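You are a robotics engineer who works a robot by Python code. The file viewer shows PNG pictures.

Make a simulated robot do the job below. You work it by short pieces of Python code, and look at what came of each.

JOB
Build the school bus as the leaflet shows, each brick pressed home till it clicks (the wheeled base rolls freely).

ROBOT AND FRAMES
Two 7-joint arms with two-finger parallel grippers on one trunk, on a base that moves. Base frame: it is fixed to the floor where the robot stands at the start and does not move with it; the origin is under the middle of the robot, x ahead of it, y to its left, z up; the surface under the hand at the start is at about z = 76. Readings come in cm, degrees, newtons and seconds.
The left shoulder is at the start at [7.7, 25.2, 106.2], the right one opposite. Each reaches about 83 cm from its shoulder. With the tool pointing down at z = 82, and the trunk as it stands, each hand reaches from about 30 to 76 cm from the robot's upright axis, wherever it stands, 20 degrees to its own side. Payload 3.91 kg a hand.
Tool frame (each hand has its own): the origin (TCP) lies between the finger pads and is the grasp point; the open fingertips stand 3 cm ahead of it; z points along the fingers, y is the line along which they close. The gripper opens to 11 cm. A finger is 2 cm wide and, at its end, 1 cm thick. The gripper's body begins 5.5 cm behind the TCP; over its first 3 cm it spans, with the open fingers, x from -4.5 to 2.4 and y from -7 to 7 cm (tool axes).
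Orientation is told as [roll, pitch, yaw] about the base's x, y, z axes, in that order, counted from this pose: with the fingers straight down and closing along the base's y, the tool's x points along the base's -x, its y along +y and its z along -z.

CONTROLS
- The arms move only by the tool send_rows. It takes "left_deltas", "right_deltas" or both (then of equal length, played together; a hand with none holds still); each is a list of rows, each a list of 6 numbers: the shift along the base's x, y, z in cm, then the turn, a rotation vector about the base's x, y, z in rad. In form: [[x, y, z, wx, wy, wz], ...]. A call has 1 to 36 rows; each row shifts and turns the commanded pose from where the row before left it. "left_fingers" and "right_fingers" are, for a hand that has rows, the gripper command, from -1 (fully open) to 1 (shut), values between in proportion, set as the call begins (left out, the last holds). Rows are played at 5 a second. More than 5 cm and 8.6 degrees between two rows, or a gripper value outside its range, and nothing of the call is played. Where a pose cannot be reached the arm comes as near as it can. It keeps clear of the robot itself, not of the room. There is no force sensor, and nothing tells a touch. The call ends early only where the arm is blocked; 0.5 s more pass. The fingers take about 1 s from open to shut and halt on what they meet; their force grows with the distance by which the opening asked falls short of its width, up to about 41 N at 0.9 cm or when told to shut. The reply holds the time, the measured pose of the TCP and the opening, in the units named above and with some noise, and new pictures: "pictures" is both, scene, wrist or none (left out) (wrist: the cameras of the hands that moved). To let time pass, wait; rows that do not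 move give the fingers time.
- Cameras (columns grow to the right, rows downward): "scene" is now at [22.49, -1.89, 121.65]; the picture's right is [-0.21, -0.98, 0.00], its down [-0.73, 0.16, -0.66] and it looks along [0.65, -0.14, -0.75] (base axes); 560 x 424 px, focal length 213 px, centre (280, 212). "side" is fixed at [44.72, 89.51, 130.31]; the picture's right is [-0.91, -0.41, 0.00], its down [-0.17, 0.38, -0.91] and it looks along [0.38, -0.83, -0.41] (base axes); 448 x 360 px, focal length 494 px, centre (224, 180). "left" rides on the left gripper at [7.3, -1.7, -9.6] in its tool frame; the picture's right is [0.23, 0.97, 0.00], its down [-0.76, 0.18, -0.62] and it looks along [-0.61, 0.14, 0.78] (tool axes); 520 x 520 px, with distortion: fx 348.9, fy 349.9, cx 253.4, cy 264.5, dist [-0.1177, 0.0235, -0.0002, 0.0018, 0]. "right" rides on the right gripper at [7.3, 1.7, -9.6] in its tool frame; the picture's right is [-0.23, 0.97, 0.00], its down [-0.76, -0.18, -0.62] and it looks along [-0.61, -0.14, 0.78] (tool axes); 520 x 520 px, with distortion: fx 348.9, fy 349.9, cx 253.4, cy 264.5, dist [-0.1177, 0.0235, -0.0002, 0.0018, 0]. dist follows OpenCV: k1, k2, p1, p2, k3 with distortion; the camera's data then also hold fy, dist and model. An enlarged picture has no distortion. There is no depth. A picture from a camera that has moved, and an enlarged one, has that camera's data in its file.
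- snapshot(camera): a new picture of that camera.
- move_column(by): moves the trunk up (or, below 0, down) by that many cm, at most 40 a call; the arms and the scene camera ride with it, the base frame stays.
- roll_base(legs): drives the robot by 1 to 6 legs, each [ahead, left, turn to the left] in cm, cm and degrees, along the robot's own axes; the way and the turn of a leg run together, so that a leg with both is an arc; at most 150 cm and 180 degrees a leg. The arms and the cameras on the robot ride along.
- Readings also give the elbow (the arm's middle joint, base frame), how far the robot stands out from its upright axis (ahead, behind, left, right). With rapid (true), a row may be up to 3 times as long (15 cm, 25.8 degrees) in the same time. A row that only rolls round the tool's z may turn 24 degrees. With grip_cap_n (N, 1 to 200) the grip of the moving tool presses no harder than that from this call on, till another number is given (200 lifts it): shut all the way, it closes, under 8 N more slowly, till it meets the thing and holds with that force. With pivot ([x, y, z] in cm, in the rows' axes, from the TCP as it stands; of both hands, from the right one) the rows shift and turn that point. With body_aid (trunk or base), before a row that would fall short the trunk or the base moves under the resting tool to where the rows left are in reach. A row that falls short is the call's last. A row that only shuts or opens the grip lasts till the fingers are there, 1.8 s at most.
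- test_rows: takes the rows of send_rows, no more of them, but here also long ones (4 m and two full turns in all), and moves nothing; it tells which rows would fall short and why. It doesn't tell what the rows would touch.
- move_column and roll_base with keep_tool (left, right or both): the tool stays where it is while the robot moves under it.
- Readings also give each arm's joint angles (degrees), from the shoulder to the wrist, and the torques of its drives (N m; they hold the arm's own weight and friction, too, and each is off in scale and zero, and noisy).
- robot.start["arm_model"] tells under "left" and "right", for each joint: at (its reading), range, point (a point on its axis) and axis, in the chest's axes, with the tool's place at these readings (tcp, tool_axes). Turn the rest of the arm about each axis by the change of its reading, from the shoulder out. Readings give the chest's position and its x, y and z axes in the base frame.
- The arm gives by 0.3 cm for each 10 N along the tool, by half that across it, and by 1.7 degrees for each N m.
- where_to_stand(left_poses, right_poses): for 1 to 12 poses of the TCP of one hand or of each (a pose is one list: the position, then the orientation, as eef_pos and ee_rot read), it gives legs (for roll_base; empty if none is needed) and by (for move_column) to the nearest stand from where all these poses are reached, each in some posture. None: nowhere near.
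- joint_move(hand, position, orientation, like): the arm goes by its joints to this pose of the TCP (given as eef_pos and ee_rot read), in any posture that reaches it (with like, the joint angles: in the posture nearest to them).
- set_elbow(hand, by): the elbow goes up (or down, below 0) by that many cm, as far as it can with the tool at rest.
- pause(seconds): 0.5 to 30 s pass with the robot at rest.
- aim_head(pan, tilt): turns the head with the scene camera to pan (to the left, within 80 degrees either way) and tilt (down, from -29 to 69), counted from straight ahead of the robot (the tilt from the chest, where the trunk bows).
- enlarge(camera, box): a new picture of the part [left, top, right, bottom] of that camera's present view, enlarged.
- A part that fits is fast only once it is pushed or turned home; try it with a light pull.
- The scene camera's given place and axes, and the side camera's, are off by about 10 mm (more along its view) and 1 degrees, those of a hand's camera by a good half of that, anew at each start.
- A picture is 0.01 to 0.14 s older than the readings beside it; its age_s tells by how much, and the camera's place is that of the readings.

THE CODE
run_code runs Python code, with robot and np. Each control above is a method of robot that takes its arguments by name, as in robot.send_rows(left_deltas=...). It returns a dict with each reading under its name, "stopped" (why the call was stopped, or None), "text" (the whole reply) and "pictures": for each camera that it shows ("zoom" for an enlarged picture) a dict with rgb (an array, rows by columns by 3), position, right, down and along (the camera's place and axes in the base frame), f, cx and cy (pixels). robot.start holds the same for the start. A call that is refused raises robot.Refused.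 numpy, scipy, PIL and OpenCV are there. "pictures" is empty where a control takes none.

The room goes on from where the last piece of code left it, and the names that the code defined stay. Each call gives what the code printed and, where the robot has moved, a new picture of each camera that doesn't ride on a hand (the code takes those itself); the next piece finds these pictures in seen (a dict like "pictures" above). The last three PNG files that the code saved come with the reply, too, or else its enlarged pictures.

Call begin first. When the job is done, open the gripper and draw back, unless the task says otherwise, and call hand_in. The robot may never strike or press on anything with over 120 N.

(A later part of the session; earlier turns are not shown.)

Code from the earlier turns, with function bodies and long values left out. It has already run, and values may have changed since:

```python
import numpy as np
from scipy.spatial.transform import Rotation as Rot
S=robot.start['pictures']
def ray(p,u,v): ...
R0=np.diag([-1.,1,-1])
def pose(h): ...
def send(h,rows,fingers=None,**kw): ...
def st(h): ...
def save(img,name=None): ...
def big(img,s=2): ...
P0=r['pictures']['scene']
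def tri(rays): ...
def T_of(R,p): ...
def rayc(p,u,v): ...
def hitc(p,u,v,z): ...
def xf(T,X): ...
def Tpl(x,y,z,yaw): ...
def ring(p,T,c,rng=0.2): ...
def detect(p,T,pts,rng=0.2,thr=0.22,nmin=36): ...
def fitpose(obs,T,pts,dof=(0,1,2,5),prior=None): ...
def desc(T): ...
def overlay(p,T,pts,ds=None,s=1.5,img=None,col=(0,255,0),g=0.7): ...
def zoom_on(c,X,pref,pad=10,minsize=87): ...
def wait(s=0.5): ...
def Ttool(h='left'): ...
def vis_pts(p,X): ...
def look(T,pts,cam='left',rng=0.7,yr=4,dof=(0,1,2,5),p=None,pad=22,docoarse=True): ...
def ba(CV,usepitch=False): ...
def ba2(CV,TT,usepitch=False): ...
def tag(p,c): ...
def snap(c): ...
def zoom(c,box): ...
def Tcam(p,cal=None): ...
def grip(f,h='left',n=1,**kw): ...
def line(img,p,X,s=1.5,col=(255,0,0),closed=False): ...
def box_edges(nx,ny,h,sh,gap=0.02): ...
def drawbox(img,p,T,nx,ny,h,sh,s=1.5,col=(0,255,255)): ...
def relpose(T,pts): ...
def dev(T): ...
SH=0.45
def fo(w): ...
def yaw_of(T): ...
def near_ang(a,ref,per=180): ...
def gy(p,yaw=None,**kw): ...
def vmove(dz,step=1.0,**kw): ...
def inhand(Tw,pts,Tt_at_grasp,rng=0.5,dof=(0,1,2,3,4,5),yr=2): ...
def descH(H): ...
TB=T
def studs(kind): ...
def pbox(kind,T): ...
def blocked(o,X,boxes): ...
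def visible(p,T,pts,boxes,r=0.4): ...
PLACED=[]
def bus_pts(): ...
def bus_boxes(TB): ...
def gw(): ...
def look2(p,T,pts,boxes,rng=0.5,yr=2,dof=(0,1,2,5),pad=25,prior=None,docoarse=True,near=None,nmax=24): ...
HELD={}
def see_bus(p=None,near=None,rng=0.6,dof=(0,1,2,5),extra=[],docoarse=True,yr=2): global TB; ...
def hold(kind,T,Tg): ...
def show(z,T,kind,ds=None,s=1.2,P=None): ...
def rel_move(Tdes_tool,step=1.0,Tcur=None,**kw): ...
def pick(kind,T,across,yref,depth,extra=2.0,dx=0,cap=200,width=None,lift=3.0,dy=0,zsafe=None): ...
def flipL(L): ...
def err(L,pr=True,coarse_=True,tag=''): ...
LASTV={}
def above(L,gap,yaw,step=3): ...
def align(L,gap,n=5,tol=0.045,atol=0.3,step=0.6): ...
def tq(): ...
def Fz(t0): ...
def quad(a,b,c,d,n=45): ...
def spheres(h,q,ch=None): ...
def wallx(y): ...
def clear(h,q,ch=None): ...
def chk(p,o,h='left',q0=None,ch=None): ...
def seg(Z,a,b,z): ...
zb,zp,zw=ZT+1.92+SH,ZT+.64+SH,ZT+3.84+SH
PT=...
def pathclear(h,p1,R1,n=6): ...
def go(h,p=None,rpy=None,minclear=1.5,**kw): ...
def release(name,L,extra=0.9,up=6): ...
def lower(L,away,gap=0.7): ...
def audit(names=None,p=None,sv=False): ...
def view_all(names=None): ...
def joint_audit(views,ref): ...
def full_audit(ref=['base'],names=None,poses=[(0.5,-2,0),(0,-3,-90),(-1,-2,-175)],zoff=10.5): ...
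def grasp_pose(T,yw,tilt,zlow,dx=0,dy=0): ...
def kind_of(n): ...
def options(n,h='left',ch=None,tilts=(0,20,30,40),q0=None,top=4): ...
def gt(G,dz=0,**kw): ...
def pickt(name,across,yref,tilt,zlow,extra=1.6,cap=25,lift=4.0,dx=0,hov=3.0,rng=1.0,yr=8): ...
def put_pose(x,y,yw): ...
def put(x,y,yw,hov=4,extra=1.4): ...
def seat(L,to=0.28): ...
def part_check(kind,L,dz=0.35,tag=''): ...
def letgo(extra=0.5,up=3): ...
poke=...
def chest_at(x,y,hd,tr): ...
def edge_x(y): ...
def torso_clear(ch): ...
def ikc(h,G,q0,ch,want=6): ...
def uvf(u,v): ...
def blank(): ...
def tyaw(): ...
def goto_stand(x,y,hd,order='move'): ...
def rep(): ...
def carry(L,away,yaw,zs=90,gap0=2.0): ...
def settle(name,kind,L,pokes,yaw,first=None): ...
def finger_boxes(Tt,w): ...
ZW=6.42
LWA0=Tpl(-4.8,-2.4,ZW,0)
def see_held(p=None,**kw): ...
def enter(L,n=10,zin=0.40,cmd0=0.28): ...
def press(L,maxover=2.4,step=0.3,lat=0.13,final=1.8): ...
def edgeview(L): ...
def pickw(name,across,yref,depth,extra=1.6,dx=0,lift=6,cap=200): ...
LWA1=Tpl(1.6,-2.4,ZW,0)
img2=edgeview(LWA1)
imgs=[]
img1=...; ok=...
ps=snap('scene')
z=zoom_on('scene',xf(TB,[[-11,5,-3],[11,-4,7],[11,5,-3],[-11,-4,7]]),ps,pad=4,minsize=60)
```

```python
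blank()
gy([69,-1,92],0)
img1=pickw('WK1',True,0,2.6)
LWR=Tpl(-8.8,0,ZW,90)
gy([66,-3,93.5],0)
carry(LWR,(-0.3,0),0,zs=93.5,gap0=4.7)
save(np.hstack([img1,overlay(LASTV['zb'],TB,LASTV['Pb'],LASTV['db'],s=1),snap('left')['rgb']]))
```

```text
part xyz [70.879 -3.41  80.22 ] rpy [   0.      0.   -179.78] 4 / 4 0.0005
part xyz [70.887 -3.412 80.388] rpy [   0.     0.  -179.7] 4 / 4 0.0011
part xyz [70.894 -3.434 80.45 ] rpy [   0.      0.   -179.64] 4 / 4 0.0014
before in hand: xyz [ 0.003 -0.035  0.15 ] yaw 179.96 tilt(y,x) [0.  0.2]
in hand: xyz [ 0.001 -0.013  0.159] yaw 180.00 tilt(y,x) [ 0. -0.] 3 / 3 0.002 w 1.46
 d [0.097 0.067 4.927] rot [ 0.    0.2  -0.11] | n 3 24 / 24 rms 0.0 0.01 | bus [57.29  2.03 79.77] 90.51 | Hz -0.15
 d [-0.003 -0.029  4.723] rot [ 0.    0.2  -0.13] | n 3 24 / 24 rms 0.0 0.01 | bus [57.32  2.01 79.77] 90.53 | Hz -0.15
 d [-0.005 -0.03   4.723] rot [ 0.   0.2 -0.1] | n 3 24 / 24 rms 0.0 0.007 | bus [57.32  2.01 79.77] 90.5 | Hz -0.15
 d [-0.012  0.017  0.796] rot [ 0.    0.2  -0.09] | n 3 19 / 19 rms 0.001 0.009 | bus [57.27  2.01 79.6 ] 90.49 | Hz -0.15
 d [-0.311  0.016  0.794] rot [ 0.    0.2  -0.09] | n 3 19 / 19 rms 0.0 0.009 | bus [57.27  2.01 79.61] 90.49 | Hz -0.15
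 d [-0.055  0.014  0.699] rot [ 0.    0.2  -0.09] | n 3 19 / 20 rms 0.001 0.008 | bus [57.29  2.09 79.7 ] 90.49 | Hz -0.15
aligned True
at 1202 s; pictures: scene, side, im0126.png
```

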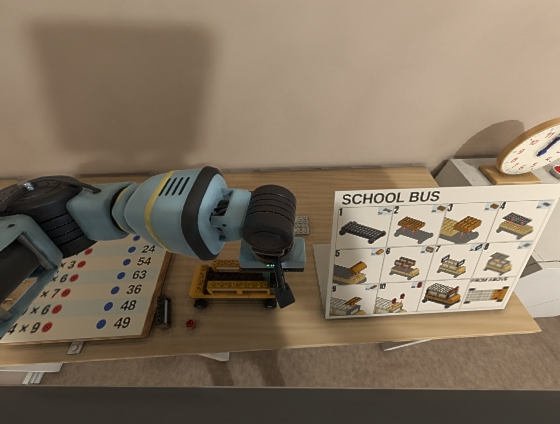

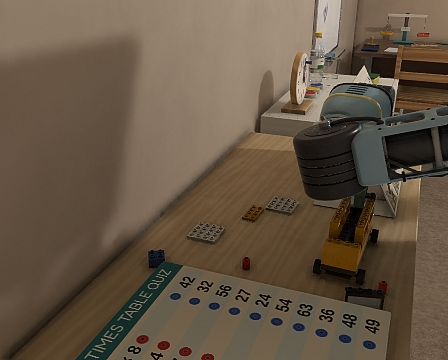

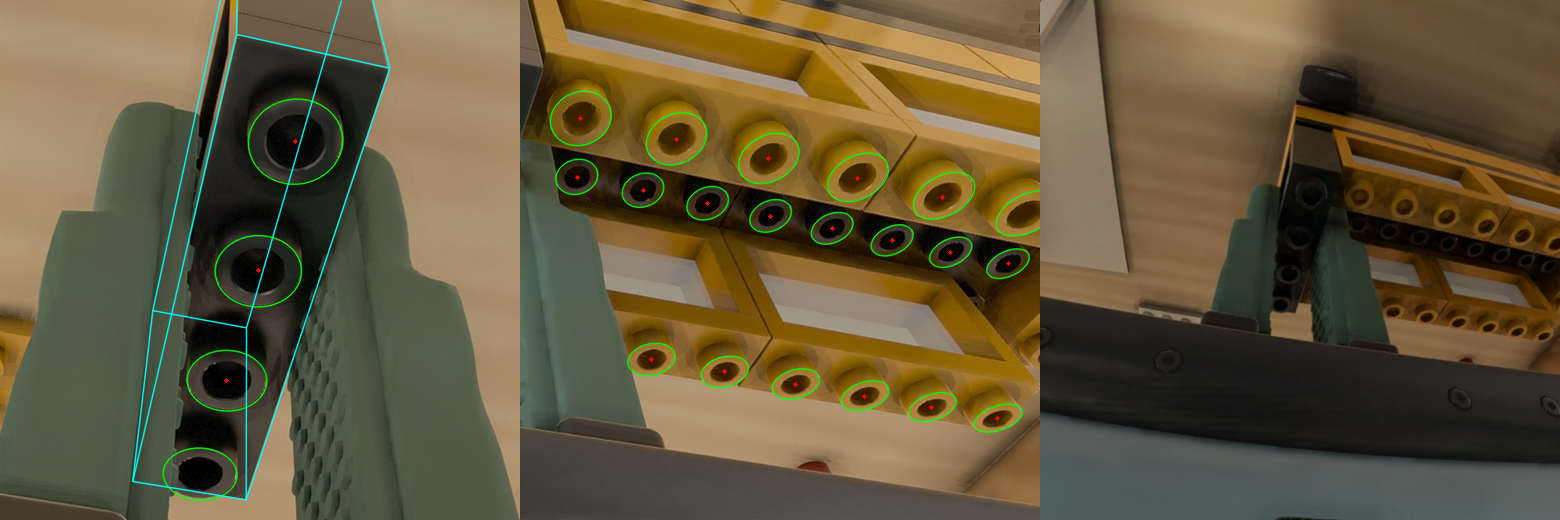

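```python
blank()
ok=press(LWR,final=1.15,maxover=1.5,step=0.2); print(ok)
img=edgeview(LWR)
if ok: release('WR',LWR,up=6)
gy([55,12,93],-40,fingers=fo(9)); gy([52,14,90],-74); wait(); st('left')
PW=snap('left'); T,z,ds,rms,P=look2(PW,PT['WK2'],studs('win'),[],rng=1.0,yr=6,pad=70); print(desc(T),len(ds),rms); PT['WK2']=T
save(np.hstack([img,PW['rgb'],show(z,T,'win',ds,s=1)]))
```

```text
enter d [-0.056  0.012  0.699] rot [ 0.    0.2  -0.09] | n 3 19 / 20 rms 0.0 0.009 | bus [57.29  2.09 79.7 ] 90.49 | Hz -0.15
enter d [-0.063  0.011  0.703] rot [ 0.    0.2  -0.09] | n 3 19 / 20 rms 0.001 0.009 | bus [57.29  2.09 79.7 ] 90.49 | Hz -0.15
enter d [0.033 0.019 0.703] rot [ 0.   0.2 -0.1] | n 3 20 / 20 rms 0.001 0.01 | bus [57.35  2.03 79.63] 90.5 | Hz -0.15
enter d [ 0.021 -0.015  0.341] rot [ 0.    0.2  -0.12] | n 3 19 / 19 rms 0.001 0.009 | bus [57.41  1.99 79.71] 90.52 | Hz -0.15
  cmd 0.08 d [ 0.038 -0.02   0.274] rot [-0.2   0.2  -0.06] F [ 0. -1.  3.] slip 0.00 bus [57.33  1.91 79.73] True
  cmd -0.12 d [ 0.038 -0.017  0.228] rot [-0.2   0.2  -0.08] F [ 0. -1.  6.] slip 0.00 bus [57.34  1.88 79.78] True
  cmd -0.32 d [ 0.032 -0.009  0.005] rot [-0.1   0.3  -0.12] F [ 1. -2.  3.] slip 0.00 bus [57.36  1.93 79.66] True
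  cmd -0.92 d [ 0.033 -0.009 -0.001] rot [-0.1   0.3  -0.13] F [-3. -1. 14.] slip 0.00 bus [57.33  1.98 79.73] True
  cmd -1.15 d [ 0.034 -0.009 -0.013] rot [-0.2   0.3  -0.15] F [-0. -4. 18.] slip 0.00 bus [57.33  2.02 79.74] True
unloaded d [ 0.023 -0.011 -0.003] rot [-0.1   0.2  -0.15] | n 3 18 / 18 rms 0.001 0.009 | bus [57.28  1.94 79.74] 90.45 | Hz -0.15
True
left [52.13, 14.11, 89.89] [0.2, -0.2, -73.9] w 8.99 q [100.8, 58.6, -86.9, 142.3, 77.2, -90.1, 9.6] t 1218.3
xyz [51.469 17.784 80.21 ] rpy [ 0.    0.   16.17] 4 0.0021044333086558775
at 1218 s; pictures: scene, side, im0128.png
```

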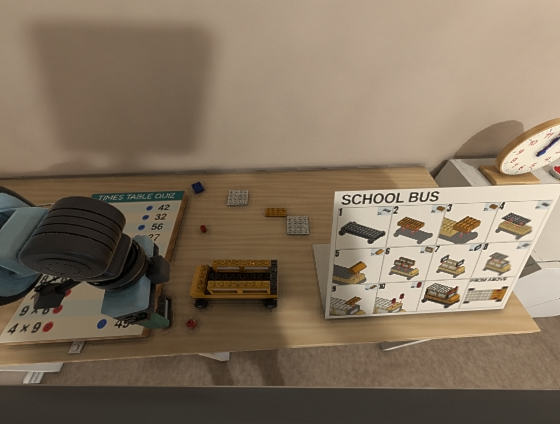

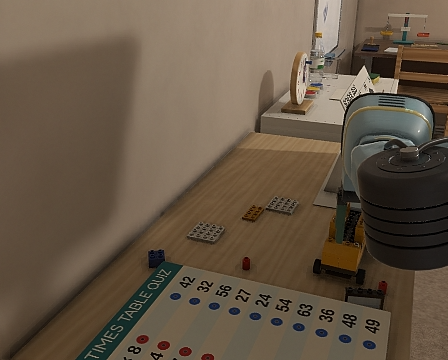

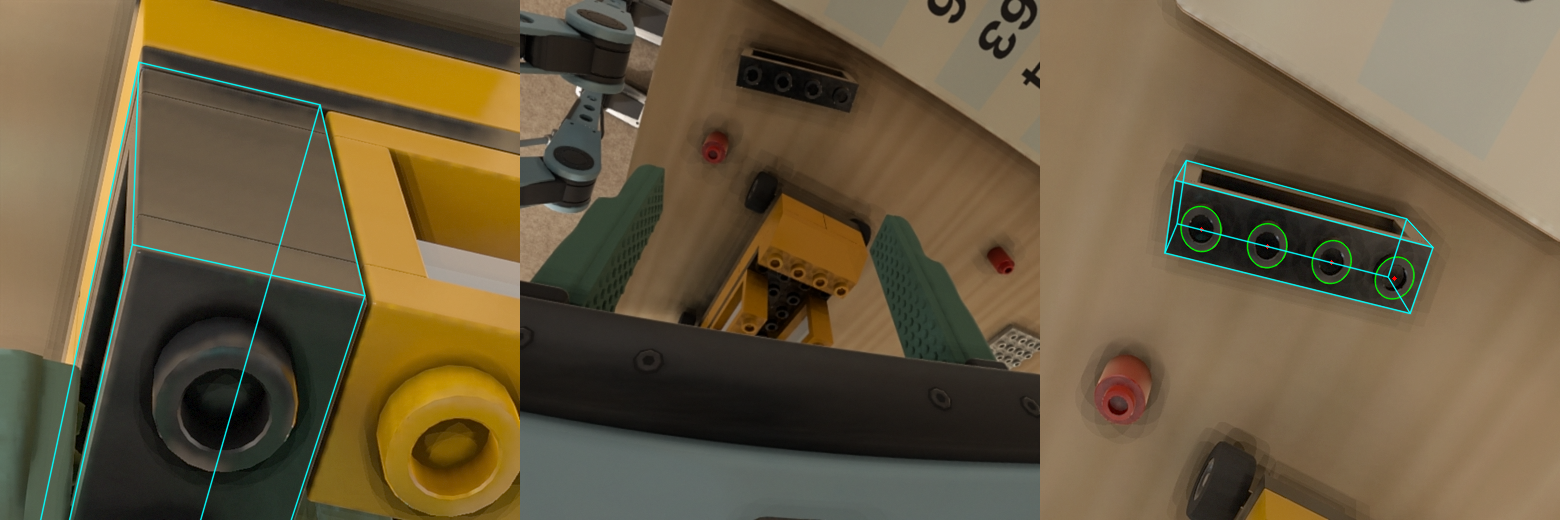

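```python
for z_ in(78,79,80):
    a,b=hitc(z,140,12,z_),hitc(z,519,249,z_); Ti=np.linalg.inv(PT['WK2']); print(z_,a.round(2),b.round(2),'local',xf(Ti,a).round(2),xf(Ti,b).round(2))
print(tri([rayc(z,138,8),ray(P0,184.5,319.5),ray(S['side'],416,313)]))
print('red2',hitc(z,80,402,zb))
ps=snap('scene'); zz=zoom_on('scene',np.array([[45,23,76],[57,12,80]]),ps,pad=10,minsize=60); save(big(zz['rgb'],1.2))
```

```text
78 [46.9  20.36 78.  ] [57.78 20.9  78.  ] local [-3.68  3.75 -2.21] [ 6.93  1.24 -2.21]
79 [46.97 20.37 79.  ] [57.36 20.89 79.  ] local [-3.6   3.73 -1.21] [ 6.52  1.34 -1.21]
80 [47.05 20.38 80.  ] [56.93 20.87 80.  ] local [-3.52  3.72 -0.21] [ 6.1   1.44 -0.21]
[45.49513261 20.21368042 79.32708243]
red2 [49.16033513 11.58399537 78.42      ]
at 1218 s; pictures: im0129.png
```

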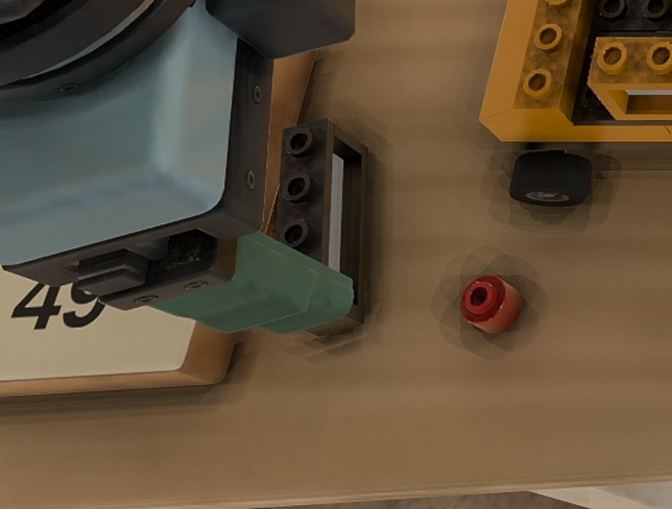

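```python
blank()
goto_stand(14.5,-7,0)
gy([52,16,90],16)
img1=pickw('WK2',True,16,1.65,extra=0.9,lift=7)
LWF=Tpl(5.6,0,ZW,90)
vmove(94.5-pose('left')[0][2],step=2)
La=Tpl(0.3,0,0,0)@LWF
gy([57,8.5,94.5],0); above(La,5,0); align(La,4.7,n=2,tol=.08); align(La,2.3,n=2,tol=.1,step=.5)
save(np.hstack([img1,overlay(LASTV['zb'],TB,LASTV['Pb'],LASTV['db'],s=1),snap('left')['rgb']]))
```

```text
robot [14.99, -7.07, -0.0] chest [19.05, -7.02, 115.36]
left [52.18, 14.1, 89.88] [0.2, -0.2, -73.9] w 8.99 q [101.6, 54.1, -85.3, 131.4, 78.9, -90.2, 3.2] t 1220.2
torso [29.2 23.3] arm [26.5 40.9 18.6  4. ] [42.16, 43.55, 109.32]
part xyz [51.401 17.816 80.337] rpy [ 0.    0.   16.23] 4 / 4 0.0026
part xyz [51.464 17.789 80.363] rpy [ 0.    0.   16.18] 4 / 4 0.0014
part xyz [51.438 17.732 80.339] rpy [ 0.    0.   16.32] 4 / 4 0.0007
before in hand: xyz [ 0.007 -0.066 -0.981] yaw -0.18 tilt(y,x) [0.  0.4]
in hand: xyz [-0.004 -0.016 -0.952] yaw 0.00 tilt(y,x) [ 0. -0.] 3 / 3 0.0011 w 1.47
 d [-0.04  -0.117  5.169] rot [-0.    0.   -0.29] | n 3 22 / 22 rms 0.002 0.006 | bus [57.35  1.99 79.61] 90.49 | Hz 0.981
 d [ 0.069 -0.018  4.76 ] rot [-0.    0.   -0.26] | n 3 21 / 21 rms 0.001 0.006 | bus [57.34  1.89 79.66] 90.56 | Hz 0.981
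 d [ 0.067 -0.016  4.76 ] rot [-0.    0.   -0.26] | n 3 21 / 21 rms 0.001 0.005 | bus [57.34  1.89 79.66] 90.56 | Hz 0.981
 d [ 0.067 -0.027  2.325] rot [-0.    0.   -0.28] | n 3 19 / 19 rms 0.001 0.006 | bus [57.34  1.99 79.69] 90.58 | Hz 0.981
at 1237 s; pictures: scene, side, im0131.png
```

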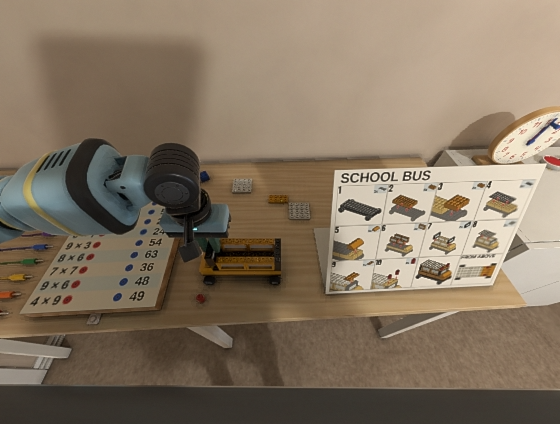

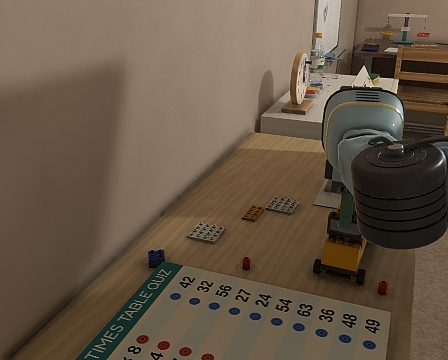

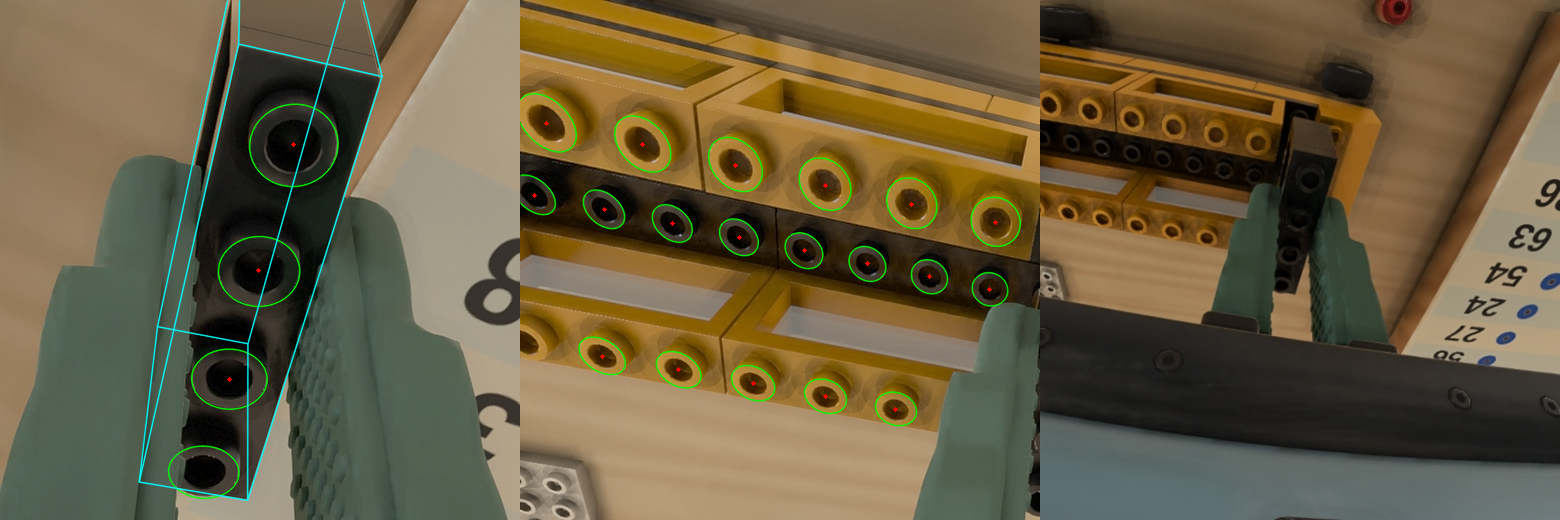

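```python
blank()
align(Tpl(-0.02,0,0,0)@LWF,1.75,n=5,tol=0.045,atol=0.22,step=0.2)
t0=tq(); d,w,ok=err(LWF,coarse_=False); cmd=d[2]
for i in range(6):
    if d[0]>0.03:
        c=TB[:3,:3]@[-0.08,0,0]; send('left',[[float(c[0]),float(c[1]),0,0,0,0]]); wait(); d,w,ok=err(LWF,coarse_=False,tag='back')
    vmove(-0.2); cmd-=0.2; wait(); d,w,ok=err(LWF,coarse_=False,tag='cmd %.2f F %s'%(cmd,Fz(t0).round(0)))
    if d[2]-cmd>0.15 or d[2]<0.75: break
save(edgeview(LWF))
```

```text
d [ 0.386 -0.026  2.325] rot [-0.    0.   -0.28] | n 3 19 / 19 rms 0.001 0.006 | bus [57.34  1.99 79.69] 90.58 | Hz 0.981
 d [ 0.031 -0.047  1.755] rot [-0.    0.   -0.27] | n 3 19 / 19 rms 0.001 0.007 | bus [57.37  1.83 79.67] 90.47 | Hz 0.981
 d [0.035 0.054 1.756] rot [0.1  0.   0.25] | n 3 17 / 17 rms 0.001 0.007 | bus [57.37  1.98 79.7 ] 90.55 | Hz 0.981
 d [0.033 0.051 1.763] rot [0.1  0.   0.24] | n 3 18 / 18 rms 0.001 0.007 | bus [57.37  1.97 79.7 ] 90.56 | Hz 0.981
 d [ 0.024 -0.051  1.76 ] rot [-0.   0.  -0.3] | n 3 19 / 19 rms 0.002 0.009 | bus [57.29  1.83 79.61] 90.4 | Hz 0.981
 d [ 0.003 -0.049  1.762] rot [-0.    0.   -0.29] | n 3 18 / 18 rms 0.002 0.009 | bus [57.29  1.83 79.61] 90.39 | Hz 0.981
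cmd 1.56 F [ 1. -0. -1.] d [-0.004 -0.153  1.605] rot [-0.    0.   -0.28] | n 3 18 / 18 rms 0.001 0.007 | bus [57.5   1.89 79.59] 90.38 | Hz 0.981
cmd 1.36 F [ 1. -0. -1.] d [-0.008 -0.033  1.342] rot [-0.    0.   -0.27] | n 3 16 / 17 rms 0.001 0.006 | bus [57.23  1.9  79.74] 90.47 | Hz 0.981
cmd 1.16 F [ 1.  1. -0.] d [-0.012 -0.038  1.124] rot [-0.    0.   -0.28] | n 3 17 / 17 rms 0.001 0.007 | bus [57.35  1.86 79.62] 90.38 | Hz 0.981
cmd 0.96 F [ 1.  0. -1.] d [-0.016 -0.029  0.927] rot [-0.    0.   -0.27] | n 3 16 / 16 rms 0.002 0.006 | bus [57.34  1.85 79.7 ] 90.37 | Hz 0.981
cmd 0.76 F [ 1. -0. -0.] d [-0.013 -0.038  0.779] rot [-0.    0.   -0.27] | n 3 16 / 16 rms 0.001 0.005 | bus [57.42  1.95 79.62] 90.37 | Hz 0.981
cmd 0.56 F [ 2. -1. -2.] d [-0.019 -0.037  0.57 ] rot [-0.    0.   -0.28] | n 3 16 / 16 rms 0.002 0.007 | bus [57.44  2.03 79.68] 90.38 | Hz 0.981
at 1248 s; pictures: scene, side, im0133.png
```

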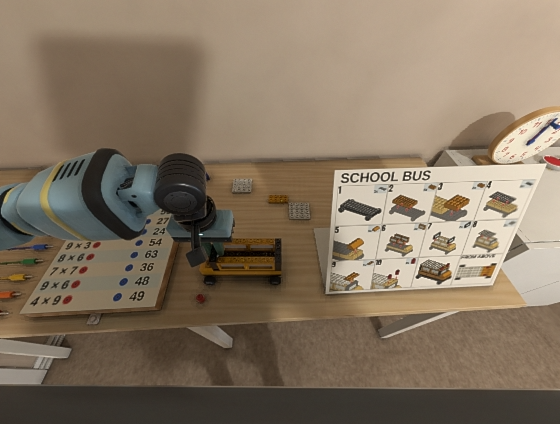

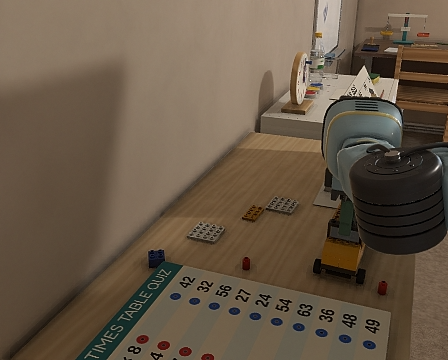

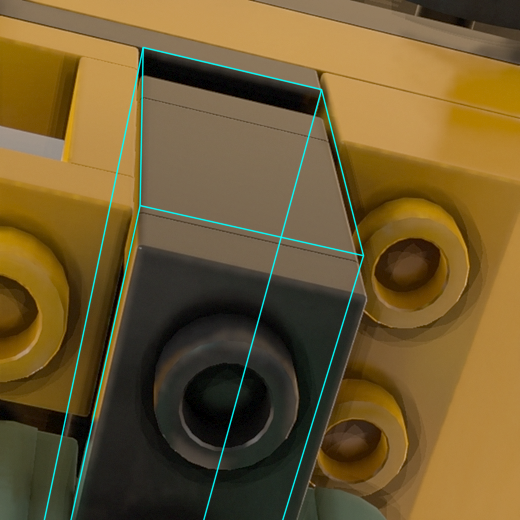

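```python
blank()
ok=press(LWF,final=1.6); print(ok); img=edgeview(LWF)
assert ok
release('WF',LWF,up=4.5); grip(fo(9)); wait()
def rebus():
    T,z,ds,rms,P=see_bus(); assert rms<0.03 and len(ds)>=6,(rms,len(ds)); return T
rebus()
for x,y,ov in [(5.6,-2.0,1.5),(5.6,2.0,1.5),(3.2,2.4,1.5),(-1.6,2.4,1.7),(-6.4,2.4,1.5),(-8.5,2.2,1.3),(-8.5,-2.2,1.3),(-6.4,-2.4,1.5),(-1.6,-2.4,1.7),(3.2,-2.4,1.5)]:
    poke(x,y,ZW,over=ov,yaw=0,relook=False)
    if (x,y) in[(5.6,2.0),(-6.4,2.4),(-8.5,-2.2)]: vmove(3,step=1.5); wait(); rebus()
vmove(4,step=2)
full_audit(ref=['KA0','KA1','KB0','KB1','SL'],poses=[(1,0,0),(0,0,-90),(0,-1,-175)],zoff=15.5)
save(img)
```

```text
enter d [-0.017 -0.035  0.573] rot [-0.    0.   -0.27] | n 3 16 / 16 rms 0.001 0.005 | bus [57.44  2.03 79.68] 90.37 | Hz 0.981
enter d [0.01  0.018 0.375] rot [ 0.1  -0.   -0.07] | n 3 17 / 17 rms 0.001 0.007 | bus [57.34  1.86 79.68] 90.27 | Hz 0.981
  cmd -0.02 d [0.014 0.031 0.341] rot [ 0.    0.1  -0.07] F [-0.  0.  4.] slip 0.00 bus [57.36  1.78 79.71] True
  cmd -0.32 d [0.016 0.032 0.128] rot [ 0.    0.1  -0.06] F [ 1. -2.  3.] slip 0.00 bus [57.33  1.83 79.74] True
  cmd -0.62 d [0.015 0.028 0.039] rot [-0.1   0.2  -0.09] F [-1. -1.  9.] slip 0.00 bus [57.4   1.86 79.66] True
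  cmd -1.22 d [0.017 0.023 0.038] rot [-0.1  0.2 -0.1] F [-1. -2. 19.] slip 0.00 bus [57.35  1.67 79.67] True
  cmd -1.56 d [0.018 0.03  0.034] rot [-0.2  0.3 -0.1] F [-3. -2. 26.] slip 0.00 bus [57.36  1.62 79.67] True
unloaded d [0.002 0.03  0.054] rot [-0.1   0.   -0.07] | n 3 16 / 16 rms 0.002 0.006 | bus [57.44  1.77 79.6 ] 90.17 | Hz 0.981
True
poke 5.6 -2.0 F [-4.  1. 24.] sunk 0.16 bus [57.3   1.89 79.67]
poke 5.6 2.0 F [-3. -0. 26.] sunk 0.09 bus [57.3   1.89 79.67]
poke 3.2 2.4 F [-0. -1. 23.] sunk -0.05 bus [57.4   1.82 79.6 ]
poke -1.6 2.4 F [-3. -0. 33.] sunk -0.01 bus [57.4   1.82 79.6 ]
poke -6.4 2.4 F [-3.  0. 29.] sunk 0.02 bus [57.4   1.82 79.6 ]
poke -8.5 2.2 F [-1. -1. 26.] sunk 0.03 bus [57.41  1.87 79.64]
poke -8.5 -2.2 F [-3. -1. 22.] sunk -0.07 bus [57.41  1.87 79.64]
poke -6.4 -2.4 F [-2. -1. 27.] sunk -0.15 bus [57.36  1.84 79.64]
poke -1.6 -2.4 F [-5.  1. 29.] sunk 0.18 bus [57.36  1.84 79.64]
poke 3.2 -2.4 F [-2. -1. 23.] sunk 0.21 bus [57.36  1.84 79.64]
rms 0.0038
WA0 d [-0.009 -0.032 -0.006] rot [-0.   -0.13  0.07] corner z [-0.013 -0.013  0.002  0.002]
WA1 d [-0.011 -0.05  -0.002] rot [-0.03  0.05 -0.22] corner z [ 0.001  0.001 -0.004 -0.005]
WB0 d [-0.008 -0.021  0.03 ] rot [-0.05 -0.11 -0.01] corner z [0.025 0.023 0.037 0.036]
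WB1 d [-0.008 -0.044  0.029] rot [ 0.02 -0.17 -0.02] corner z [0.02  0.02  0.038 0.039]
WR d [-0.005 -0.033  0.001] rot [ 0.03 -0.47 -0.12] corner z [-0.026 -0.025  0.027  0.028]
WF d [-0.007 -0.028  0.027] rot [-0.01 -0.34 -0.12] corner z [0.009 0.008 0.046 0.046]
at 1346 s; pictures: scene, side, im0135.png
```

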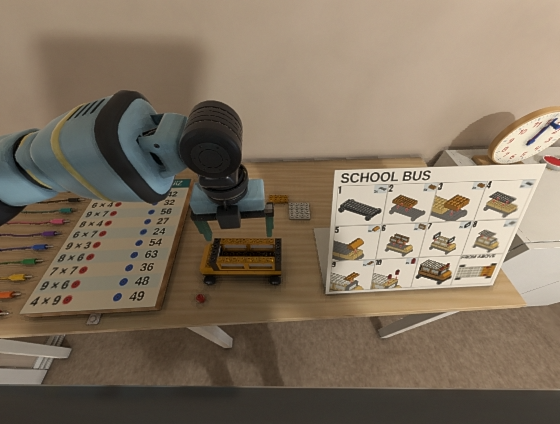

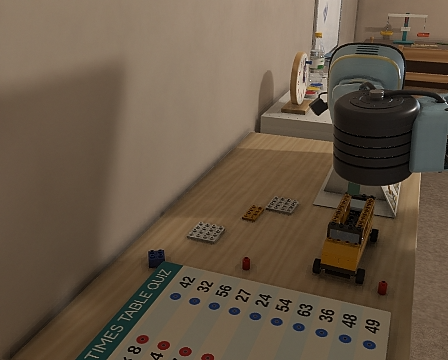

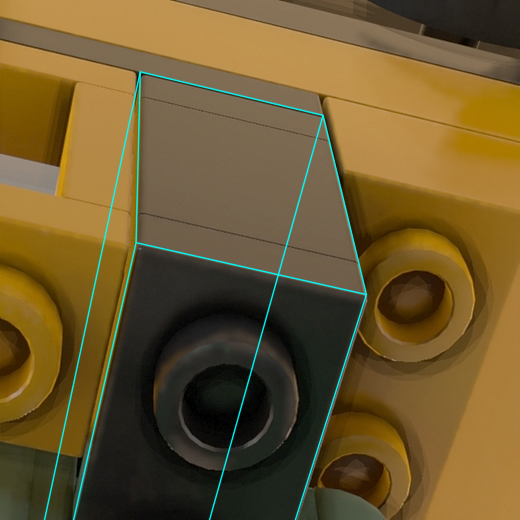

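```python
blank()
gy([68,0,95],-90); goto_stand(21,-8,0)
gy([76,-6,88],-90)
img1=pick('p44',PT['W2'],True,-90,0.52,extra=1.6); rep()
gy([76,-5,88],-90)
ZR=7.06; LR0=Tpl(-6.4,0,ZR,0)
_carry=carry
def sym(L,kind):
    """turn a square plate's target so that it matches the held one"""
    return L
carry(LR0,(0,0),-90,zs=94)
save(np.hstack([img1,overlay(LASTV['zb'],TB,LASTV['Pb'],LASTV['db'],s=1),snap('left')['rgb']]))
```

```text
robot [20.9, -7.94, 0.0] chest [25.19, -7.79, 115.26]
left [68.13, 0.05, 95.04] [-0.1, -0.1, -90.1] w 10.98 q [107.9, 25.6, -81.0, 103.0, 84.1, -96.8, -13.7] t 1350.5
torso [23.6 17.8] arm [10.9 25.4 23.6  4. ] [57.88, 28.96, 110.49]
part xyz [ 76.204 -13.31   77.226] rpy [  0.     0.   -90.01] 16 / 16 0.0017
part xyz [ 76.164 -13.326  77.006] rpy [  0.     0.   -89.85] 16 / 16 0.0032
in hand: xyz [-0.095 -0.004 -2.099] yaw -0.08 tilt(y,x) [-0.66  0.17] 16 / 16 0.0035 w 6.27
[76.13, -13.41, 82.26] [99.2, -4.7, -86.8, 55.4, 73.6, -84.6, -29.3] clear [ 4.2 17.9 10.8  3. ] elbow [58.71, 11.7, 105.27]
 d [-0.051 -0.247  2.476] rot [-0.34  1.04 -0.12] | n 16 13 / 13 rms 0.003 0.004 | bus [57.38  1.96 79.63] 90.15 | Hz 2.1
 d [-0.008 -0.091  2.007] rot [-0.33 -0.2  -0.09] | n 16 13 / 13 rms 0.003 0.004 | bus [57.42  1.99 79.53] 90.32 | Hz 2.104
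 d [-0.01  -0.092  2.01 ] rot [-0.37 -0.16 -0.08] | n 16 13 / 13 rms 0.003 0.004 | bus [57.41  1.99 79.53] 90.33 | Hz 2.106
 d [-0.01  -0.028  0.651] rot [ 0.12 -0.1  -0.08] | n 16 12 / 12 rms 0.003 0.005 | bus [57.47  1.96 79.55] 90.22 | Hz 2.104
 d [-0.01  -0.028  0.653] rot [ 0.11 -0.11 -0.08] | n 16 11 / 11 rms 0.003 0.006 | bus [57.47  1.96 79.55] 90.22 | Hz 2.103
aligned True
at 1366 s; pictures: scene, side, im0137.png
```

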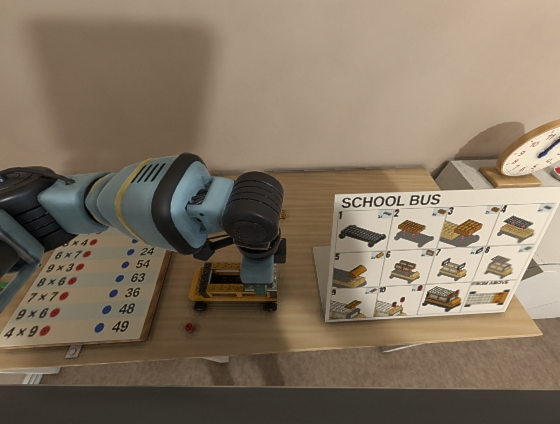

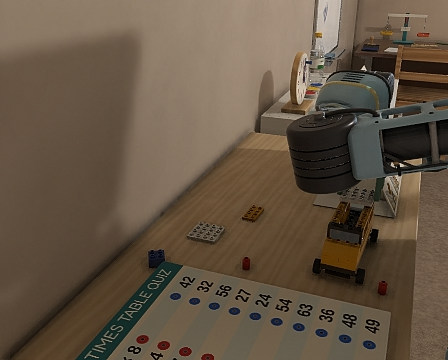

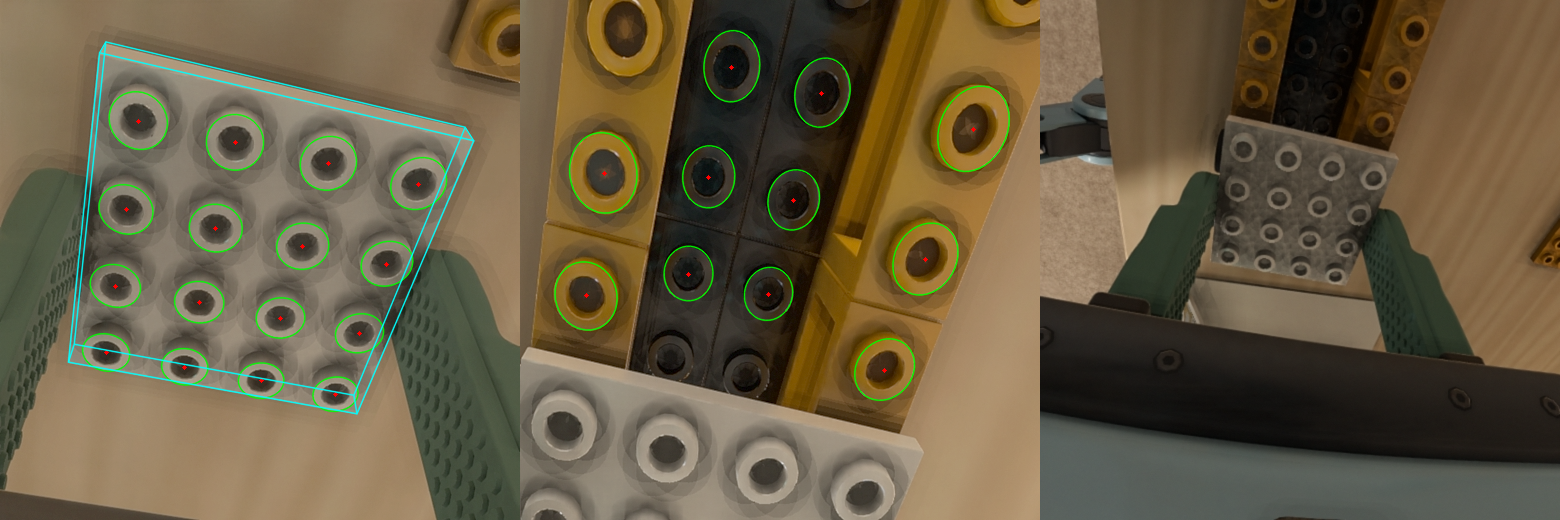

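```python
blank()
ok=press(LR0,final=1.8); print(ok)
assert ok
release('R0',LR0,up=4); grip(fo(9)); wait(); rebus()
for x,y,ov in [(-8.0,1.8,1.6),(-8.0,-1.8,1.6),(-4.8,-1.8,1.7),(-4.8,1.8,1.7)]: poke(x,y,ZR,over=ov,yaw=-90)
vmove(2.5,step=1.5); grip(fo(9)); wait()
e=PLACED.pop(); d,w,img=part_check('p44',LR0,dz=0,tag='R0'); PLACED.append(e)
vmove(2); gy([72,5,94],-90); 
options('W1',top=2); chk([87,6,83.6],[0,0,-88])
save(img)
```

```text
enter d [-0.011 -0.029  0.652] rot [ 0.13 -0.11 -0.07] | n 16 11 / 11 rms 0.003 0.006 | bus [57.47  1.96 79.55] 90.21 | Hz 2.104
enter d [-0.017 -0.011  0.374] rot [ 0.12 -0.02  0.  ] | n 16 11 / 11 rms 0.003 0.007 | bus [57.42  1.97 79.54] 90.14 | Hz 2.104
  cmd -0.02 d [-0.018 -0.008  0.343] rot [0.03 0.08 0.07] F [1. 0. 5.] slip 0.00 bus [57.41  1.99 79.54] True
  cmd -0.32 d [-0.017 -0.005  0.31 ] rot [-0.07  0.21  0.1 ] F [-0. -0. 10.] slip -0.00 bus [57.38  2.05 79.63] True
  cmd -0.62 d [-0.016  0.001  0.284] rot [-0.29  0.3   0.09] F [ 1.  0. 15.] slip 0.00 bus [57.46  1.83 79.63] True
  cmd -0.92 d [-0.018 -0.     0.255] rot [-0.38  0.25  0.11] F [ 0. -0. 19.] slip 0.00 bus [57.48  1.73 79.59] True
  cmd -1.22 d [-0.009 -0.006  0.002] rot [-0.07  0.47  0.06] F [-1.  0. 19.] slip 0.03 bus [57.41  1.66 79.62] True
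  cmd -1.80 d [-0.006 -0.002  0.012] rot [-0.12  0.47  0.05] F [-1. -1. 29.] slip 0.07 bus [57.56  1.77 79.56] True
unloaded d [-0.015 -0.007 -0.006] rot [-0.1   0.34  0.12] | n 16 11 / 12 rms 0.003 0.008 | bus [57.37  2.01 79.75] 90.16 | Hz 2.03
True
poke -8.0 1.8 F [-2. -2. 29.] sunk 0.26 bus [57.31  2.02 79.72]
poke -8.0 -1.8 F [-1.  0. 29.] sunk 0.03 bus [57.36  1.91 79.66]
poke -4.8 -1.8 F [-2. -0. 31.] sunk 0.21 bus [57.44  1.92 79.76]
poke -4.8 1.8 F [-0. -0. 33.] sunk 0.14 bus [57.44  1.85 79.63]
R0 check d [-0.004 -0.005 -0.001] rot [-0.06  0.11  0.06] 16 / 16 0.0008
W1 4.5 across -88 -20 [ 97.  14. -82.  37.  96. -70. -70.] [30.   5.8  7.7  2. ]
W1 4.7 ends 2 -20 [ 103.   20. -100.   67.   67.  -60.   58.] [20.9 11.4  7.7  3. ]
[87.   6.  83.6] [  0   0 -88] q [103.   9. -84.  40.  79. -82. -56.] err 0.00 0.00 leaf 24.2 wall 6.2 table 12.3 link 2
at 1415 s; pictures: scene, side, im0139.png
```

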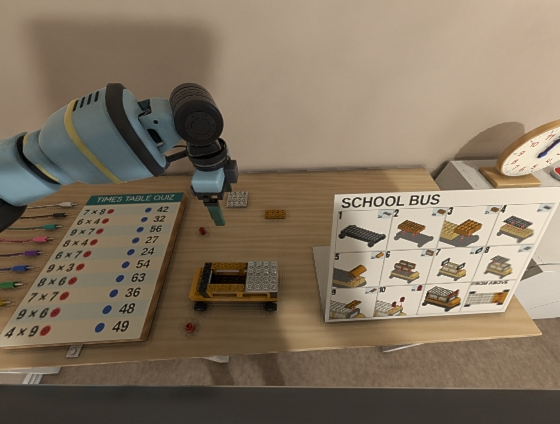

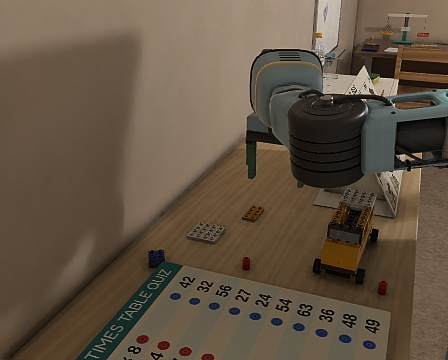

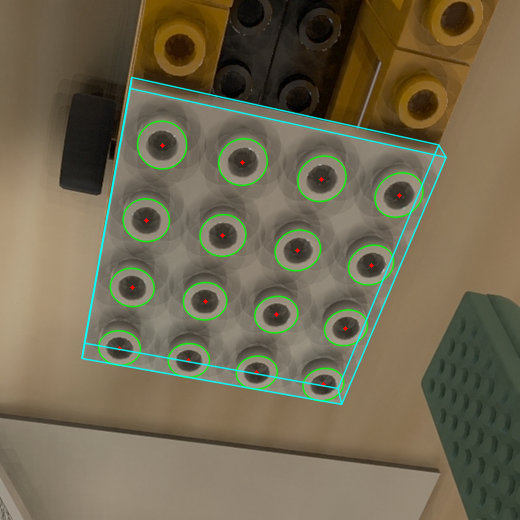

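```python
blank()
goto_stand(24.5,-8,0)
PT['W1']=Tpl(87.0,5.9,zp,-88)
gy([82,6,88],-88)
img1=pick('p44',PT['W1'],True,-90,0.52,extra=1.6); rep()
gy([74,5,93],-90); goto_stand(19.5,-8,0)
LR1=Tpl(0,0,ZR,0)
carry(LR1,(0.2,0),-90,zs=94)
img2=snap('left')['rgb']
ok=press(LR1,final=1.8); print(ok)
save(np.hstack([img1,img2]))
```

```text
robot [24.36, -7.78, -0.2] chest [28.76, -7.92, 115.49]
left [72.03, 4.75, 93.91] [-0.3, 0.3, -89.8] w 9.05 q [105.6, 32.9, -80.1, 105.8, 83.0, -96.7, -18.0] t 1416.5
torso [20.5 14.7] arm [16.5 21.2 22.6  4. ] [59.66, 32.96, 109.79]
part xyz [87.063  5.997 77.163] rpy [  0.     0.   -87.49] 16 / 16 0.0016
part xyz [87.17   6.063 77.067] rpy [  0.     0.   -87.57] 16 / 16 0.0047
in hand: xyz [-0.009 -0.007 -2.03 ] yaw -0.06 tilt(y,x) [-0.54  0.35] 16 / 16 0.002 w 6.25
[86.94, 5.76, 82.28] [99.2, 15.8, -82.9, 56.4, 75.4, -83.4, -46.9] clear [24.3  6.1 10.8  3. ] elbow [62.07, 23.35, 105.68]
robot [19.87, -8.22, -0.0] chest [24.07, -8.22, 115.45]
left [74.31, 5.08, 92.81] [0.1, 0.0, -90.1] w 6.25 q [106.1, 28.2, -80.3, 89.1, 80.9, -94.8, -30.2] t 1427.3
torso [24.7 19. ] arm [17.6 19.  21.6  4. ] [56.3, 30.46, 109.76]
 d [-0.266 -0.111  2.253] rot [-0.42  0.57 -0.47] | n 16 18 / 19 rms 0.003 0.005 | bus [57.37  1.93 79.69] 90.4 | Hz 2.033
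 d [-0.073 -0.016  2.05 ] rot [-0.01  0.08  0.04] | n 16 19 / 19 rms 0.002 0.004 | bus [57.43  1.88 79.66] 90.39 | Hz 2.033
 d [-0.072 -0.014  2.05 ] rot [-0.01  0.09  0.04] | n 16 19 / 20 rms 0.002 0.002 | bus [57.43  1.88 79.66] 90.39 | Hz 2.033
 d [-0.113 -0.118  0.704] rot [-0.03 -0.02  0.04] | n 16 17 / 18 rms 0.002 0.005 | bus [57.43  1.99 79.63] 90.29 | Hz 2.032
 d [ 0.085 -0.119  0.699] rot [-0.03 -0.02  0.04] | n 16 13 / 13 rms 0.002 0.006 | bus [57.43  2.   79.64] 90.29 | Hz 2.032
 d [-0.026  0.034  0.711] rot [-0.02 -0.01  0.05] | n 16 15 / 15 rms 0.002 0.005 | bus [57.46  1.97 79.59] 90.28 | Hz 2.032
aligned True
enter d [-0.025  0.034  0.712] rot [-0.01 -0.01  0.05] | n 16 15 / 15 rms 0.002 0.004 | bus [57.46  1.97 79.59] 90.29 | Hz 2.032
enter d [-0.025 -0.007  0.36 ] rot [-0.03 -0.08 -0.03] | n 16 17 / 17 rms 0.002 0.004 | bus [57.4   1.99 79.62] 90.36 | Hz 2.029
  cmd -0.02 d [-0.022 -0.014  0.313] rot [-0.04  0.   -0.12] F [-1. -2.  5.] slip 0.00 bus [57.36  1.92 79.64] True
  cmd -0.32 d [-0.02  -0.017  0.283] rot [-0.02  0.07 -0.15] F [-0. -2.  9.] slip 0.00 bus [57.37  1.81 79.58] True
  cmd -0.62 d [-0.021 -0.015  0.12 ] rot [-0.14 -0.   -0.14] F [-2. -3. 13.] slip 0.00 bus [57.34  1.87 79.62] True
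  cmd -0.92 d [-0.018 -0.013 -0.005] rot [-0.12  0.3  -0.11] F [-2. -4. 15.] slip 0.00 bus [57.44  1.81 79.63] True
  cmd -1.52 d [-0.015 -0.018 -0.017] rot [-0.05  0.43 -0.13] F [-1. -4. 26.] slip 0.02 bus [57.39  1.76 79.62] True
  cmd -1.82 d [-0.015 -0.011 -0.017] rot [-0.14  0.41 -0.1 ] F [-1. -4. 32.] slip 0.05 bus [57.39  1.85 79.72] True
unloaded d [-0.014 -0.018 -0.019] rot [ 0.07  0.43 -0.1 ] | n 16 16 / 18 rms 0.003 0.005 | bus [57.33  2.05 79.72] 90.79 | Hz 1.984
True
at 1444 s; pictures: scene, side, im0141.png
```

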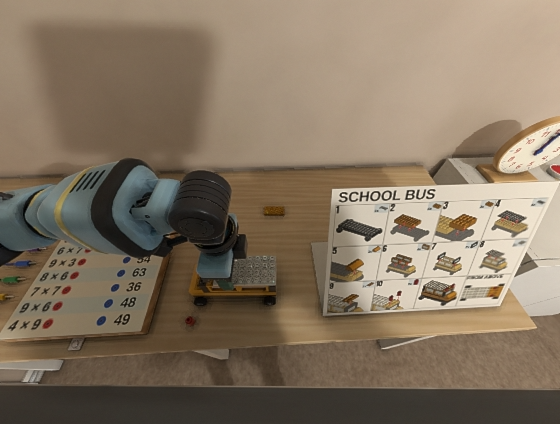

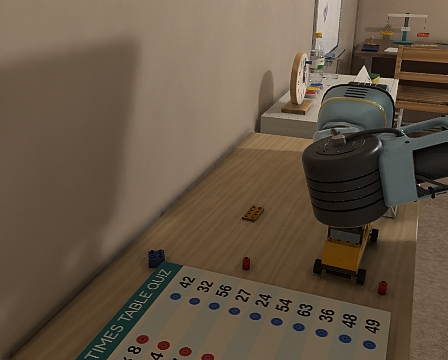

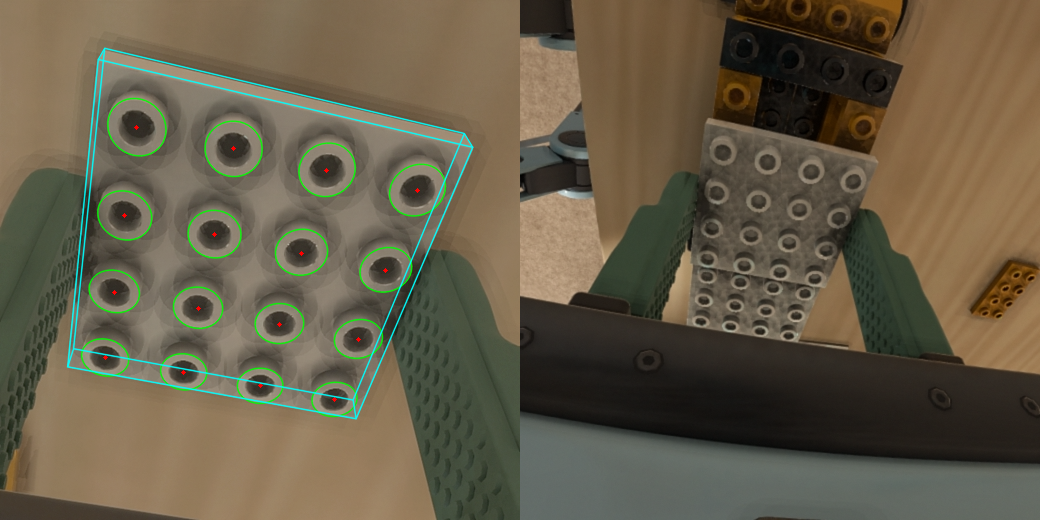

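```python
blank()
release('R1',LR1,up=4); grip(fo(9)); wait(); rebus()
for x,y,ov in [(-1.6,1.8,1.7),(-1.6,-1.8,1.7),(1.6,-1.8,1.7),(1.6,1.8,1.7)]: poke(x,y,ZR,over=ov,yaw=-90)
vmove(2.5,step=1.5); grip(fo(9)); wait()
e=PLACED.pop(); d,w,img0=part_check('p44',LR1,dz=0,tag='R1'); PLACED.append(e)
vmove(2); gy([72,0,94],-40); goto_stand(23,-8,0); gy([79,-4,88],0)
img1=pick('p24',PT['YP'],False,0,0.52,extra=1.6); rep()
gy([70,5,94],-40); goto_stand(15,-7,0)
LYP=Tpl(4.8,0,ZR,90)
carry(LYP,(0.2,0),-90,zs=94)
img2=snap('left')['rgb']
ok=press(LYP,final=1.7); print(ok)
save(np.hstack([img0,img1,img2]))
```

```text
poke -1.6 1.8 F [-2. -3. 32.] sunk 0.05 bus [57.38  2.01 79.62]
poke -1.6 -1.8 F [-1. -2. 30.] sunk 0.00 bus [57.31  2.1  79.72]
poke 1.6 -1.8 F [ 0. -1. 29.] sunk 0.01 bus [57.38  2.14 79.49]
poke 1.6 1.8 F [-2.  1. 32.] sunk 0.11 bus [57.33  2.11 79.81]
R1 check d [-0.021 -0.015 -0.001] rot [-0.01  0.01 -0.06] 16 / 16 0.0007
robot [22.57, -8.07, -0.1] chest [26.99, -7.91, 115.37]
left [72.05, -0.19, 94.23] [0.1, 0.3, -40.0] w 9.03 q [104.8, 23.8, -78.2, 97.8, 80.9, -98.7, 32.3] t 1486.4
torso [22.  16.2] arm [10.8 22.1 22.8  4. ] [59.92, 28.19, 108.99]
part xyz [81.15  -6.599 77.081] rpy [  0.     0.   -90.02] 8 / 8 0.0006
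part xyz [81.107 -6.524 77.172] rpy [  0.     0.   -90.07] 8 / 8 0.0008
in hand: xyz [ 0.046 -0.001 -2.076] yaw -90.14 tilt(y,x) [-0.83 -0.01] 8 / 8 0.0017 w 6.24
[81.02, -6.55, 82.0] [96.4, 3.6, -80.5, 58.1, 69.3, -86.4, 53.5] clear [11.6 13.7 10.8  3. ] elbow [60.49, 16.28, 103.94]
robot [15.42, -6.94, -0.0] chest [19.6, -6.98, 115.52]
left [70.16, 4.95, 93.97] [0.0, -0.1, -40.4] w 6.24 q [105.4, 25.7, -77.4, 87.5, 80.1, -97.4, 19.9] t 1498.8
torso [28.8 22.9] arm [15.5 24.  22.7  4. ] [52.24, 30.02, 109.57]
 d [-0.087  0.107  2.211] rot [-0.04  0.94 -0.03] | n 8 16 / 16 rms 0.001 0.007 | bus [57.28  1.94 79.61] 90.71 | Hz 2.075
 d [-0.003 -0.038  1.994] rot [-0.05  0.25 -0.02] | n 8 16 / 16 rms 0.003 0.006 | bus [57.38  1.98 79.59] 90.71 | Hz 2.076
 d [-0.004 -0.041  1.995] rot [-0.09  0.2  -0.01] | n 8 16 / 16 rms 0.003 0.007 | bus [57.38  1.98 79.59] 90.71 | Hz 2.074
 d [ 0.024 -0.063  0.659] rot [-0.08  0.35 -0.01] | n 8 16 / 16 rms 0.001 0.008 | bus [57.33  2.13 79.75] 90.71 | Hz 2.073
 d [ 0.225 -0.066  0.659] rot [-0.06  0.36 -0.02] | n 8 16 / 16 rms 0.002 0.007 | bus [57.32  2.13 79.75] 90.71 | Hz 2.074
 d [ 0.065 -0.069  0.66 ] rot [-0.11 -0.   -0.04] | n 8 12 / 12 rms 0.002 0.006 | bus [57.33  1.89 79.66] 90.84 | Hz 2.073
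 d [-0.032 -0.071  0.651] rot [ 0.    0.01 -0.08] | n 8 12 / 12 rms 0.002 0.006 | bus [57.34  1.92 79.75] 90.98 | Hz 2.073
 d [-0.026  0.034  0.653] rot [ 0.03  0.03 -0.1 ] | n 8 16 / 16 rms 0.002 0.006 | bus [57.35  1.94 79.64] 90.88 | Hz 2.072
aligned True
enter d [-0.028  0.033  0.651] rot [ 0.01  0.   -0.08] | n 8 12 / 12 rms 0.003 0.006 | bus [57.35  1.94 79.65] 90.87 | Hz 2.073
enter d [0.012 0.047 0.393] rot [-0.07  0.03 -0.05] | n 8 16 / 16 rms 0.002 0.007 | bus [57.38  2.02 79.66] 90.82 | Hz 2.073
  cmd -0.02 d [-0.056 -0.     0.267] rot [-0.18  0.02 -0.08] F [-1.  2.  4.] slip -0.00 bus [57.34  2.07 79.68] True
  cmd -0.32 d [-0.061  0.001  0.229] rot [-0.33  0.   -0.06] F [0. 1. 9.] slip -0.00 bus [57.35  2.04 79.68] True
  cmd -0.62 d [-0.055 -0.001  0.072] rot [-0.37 -0.23 -0.09] F [-0.  0. 10.] slip -0.00 bus [57.28  1.99 79.78] True
  cmd -1.22 d [-0.046 -0.005 -0.032] rot [-0.1   0.54 -0.07] F [-1. -1. 19.] slip -0.00 bus [57.37  1.89 79.71] True
  cmd -1.73 d [-0.031 -0.006 -0.044] rot [ 0.05  1.22 -0.12] F [-3.  1. 29.] slip 0.05 bus [57.33  1.73 79.69] True
unloaded d [ 0.305  0.001 -0.131] rot [ 0.19  1.24 -0.05] | n 8 0 / 12 rms 0.002 9 | bus [57.33  1.73 79.69] 90.91 | Hz 2.034
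True
at 1516 s; pictures: scene, side, im0143.png
```

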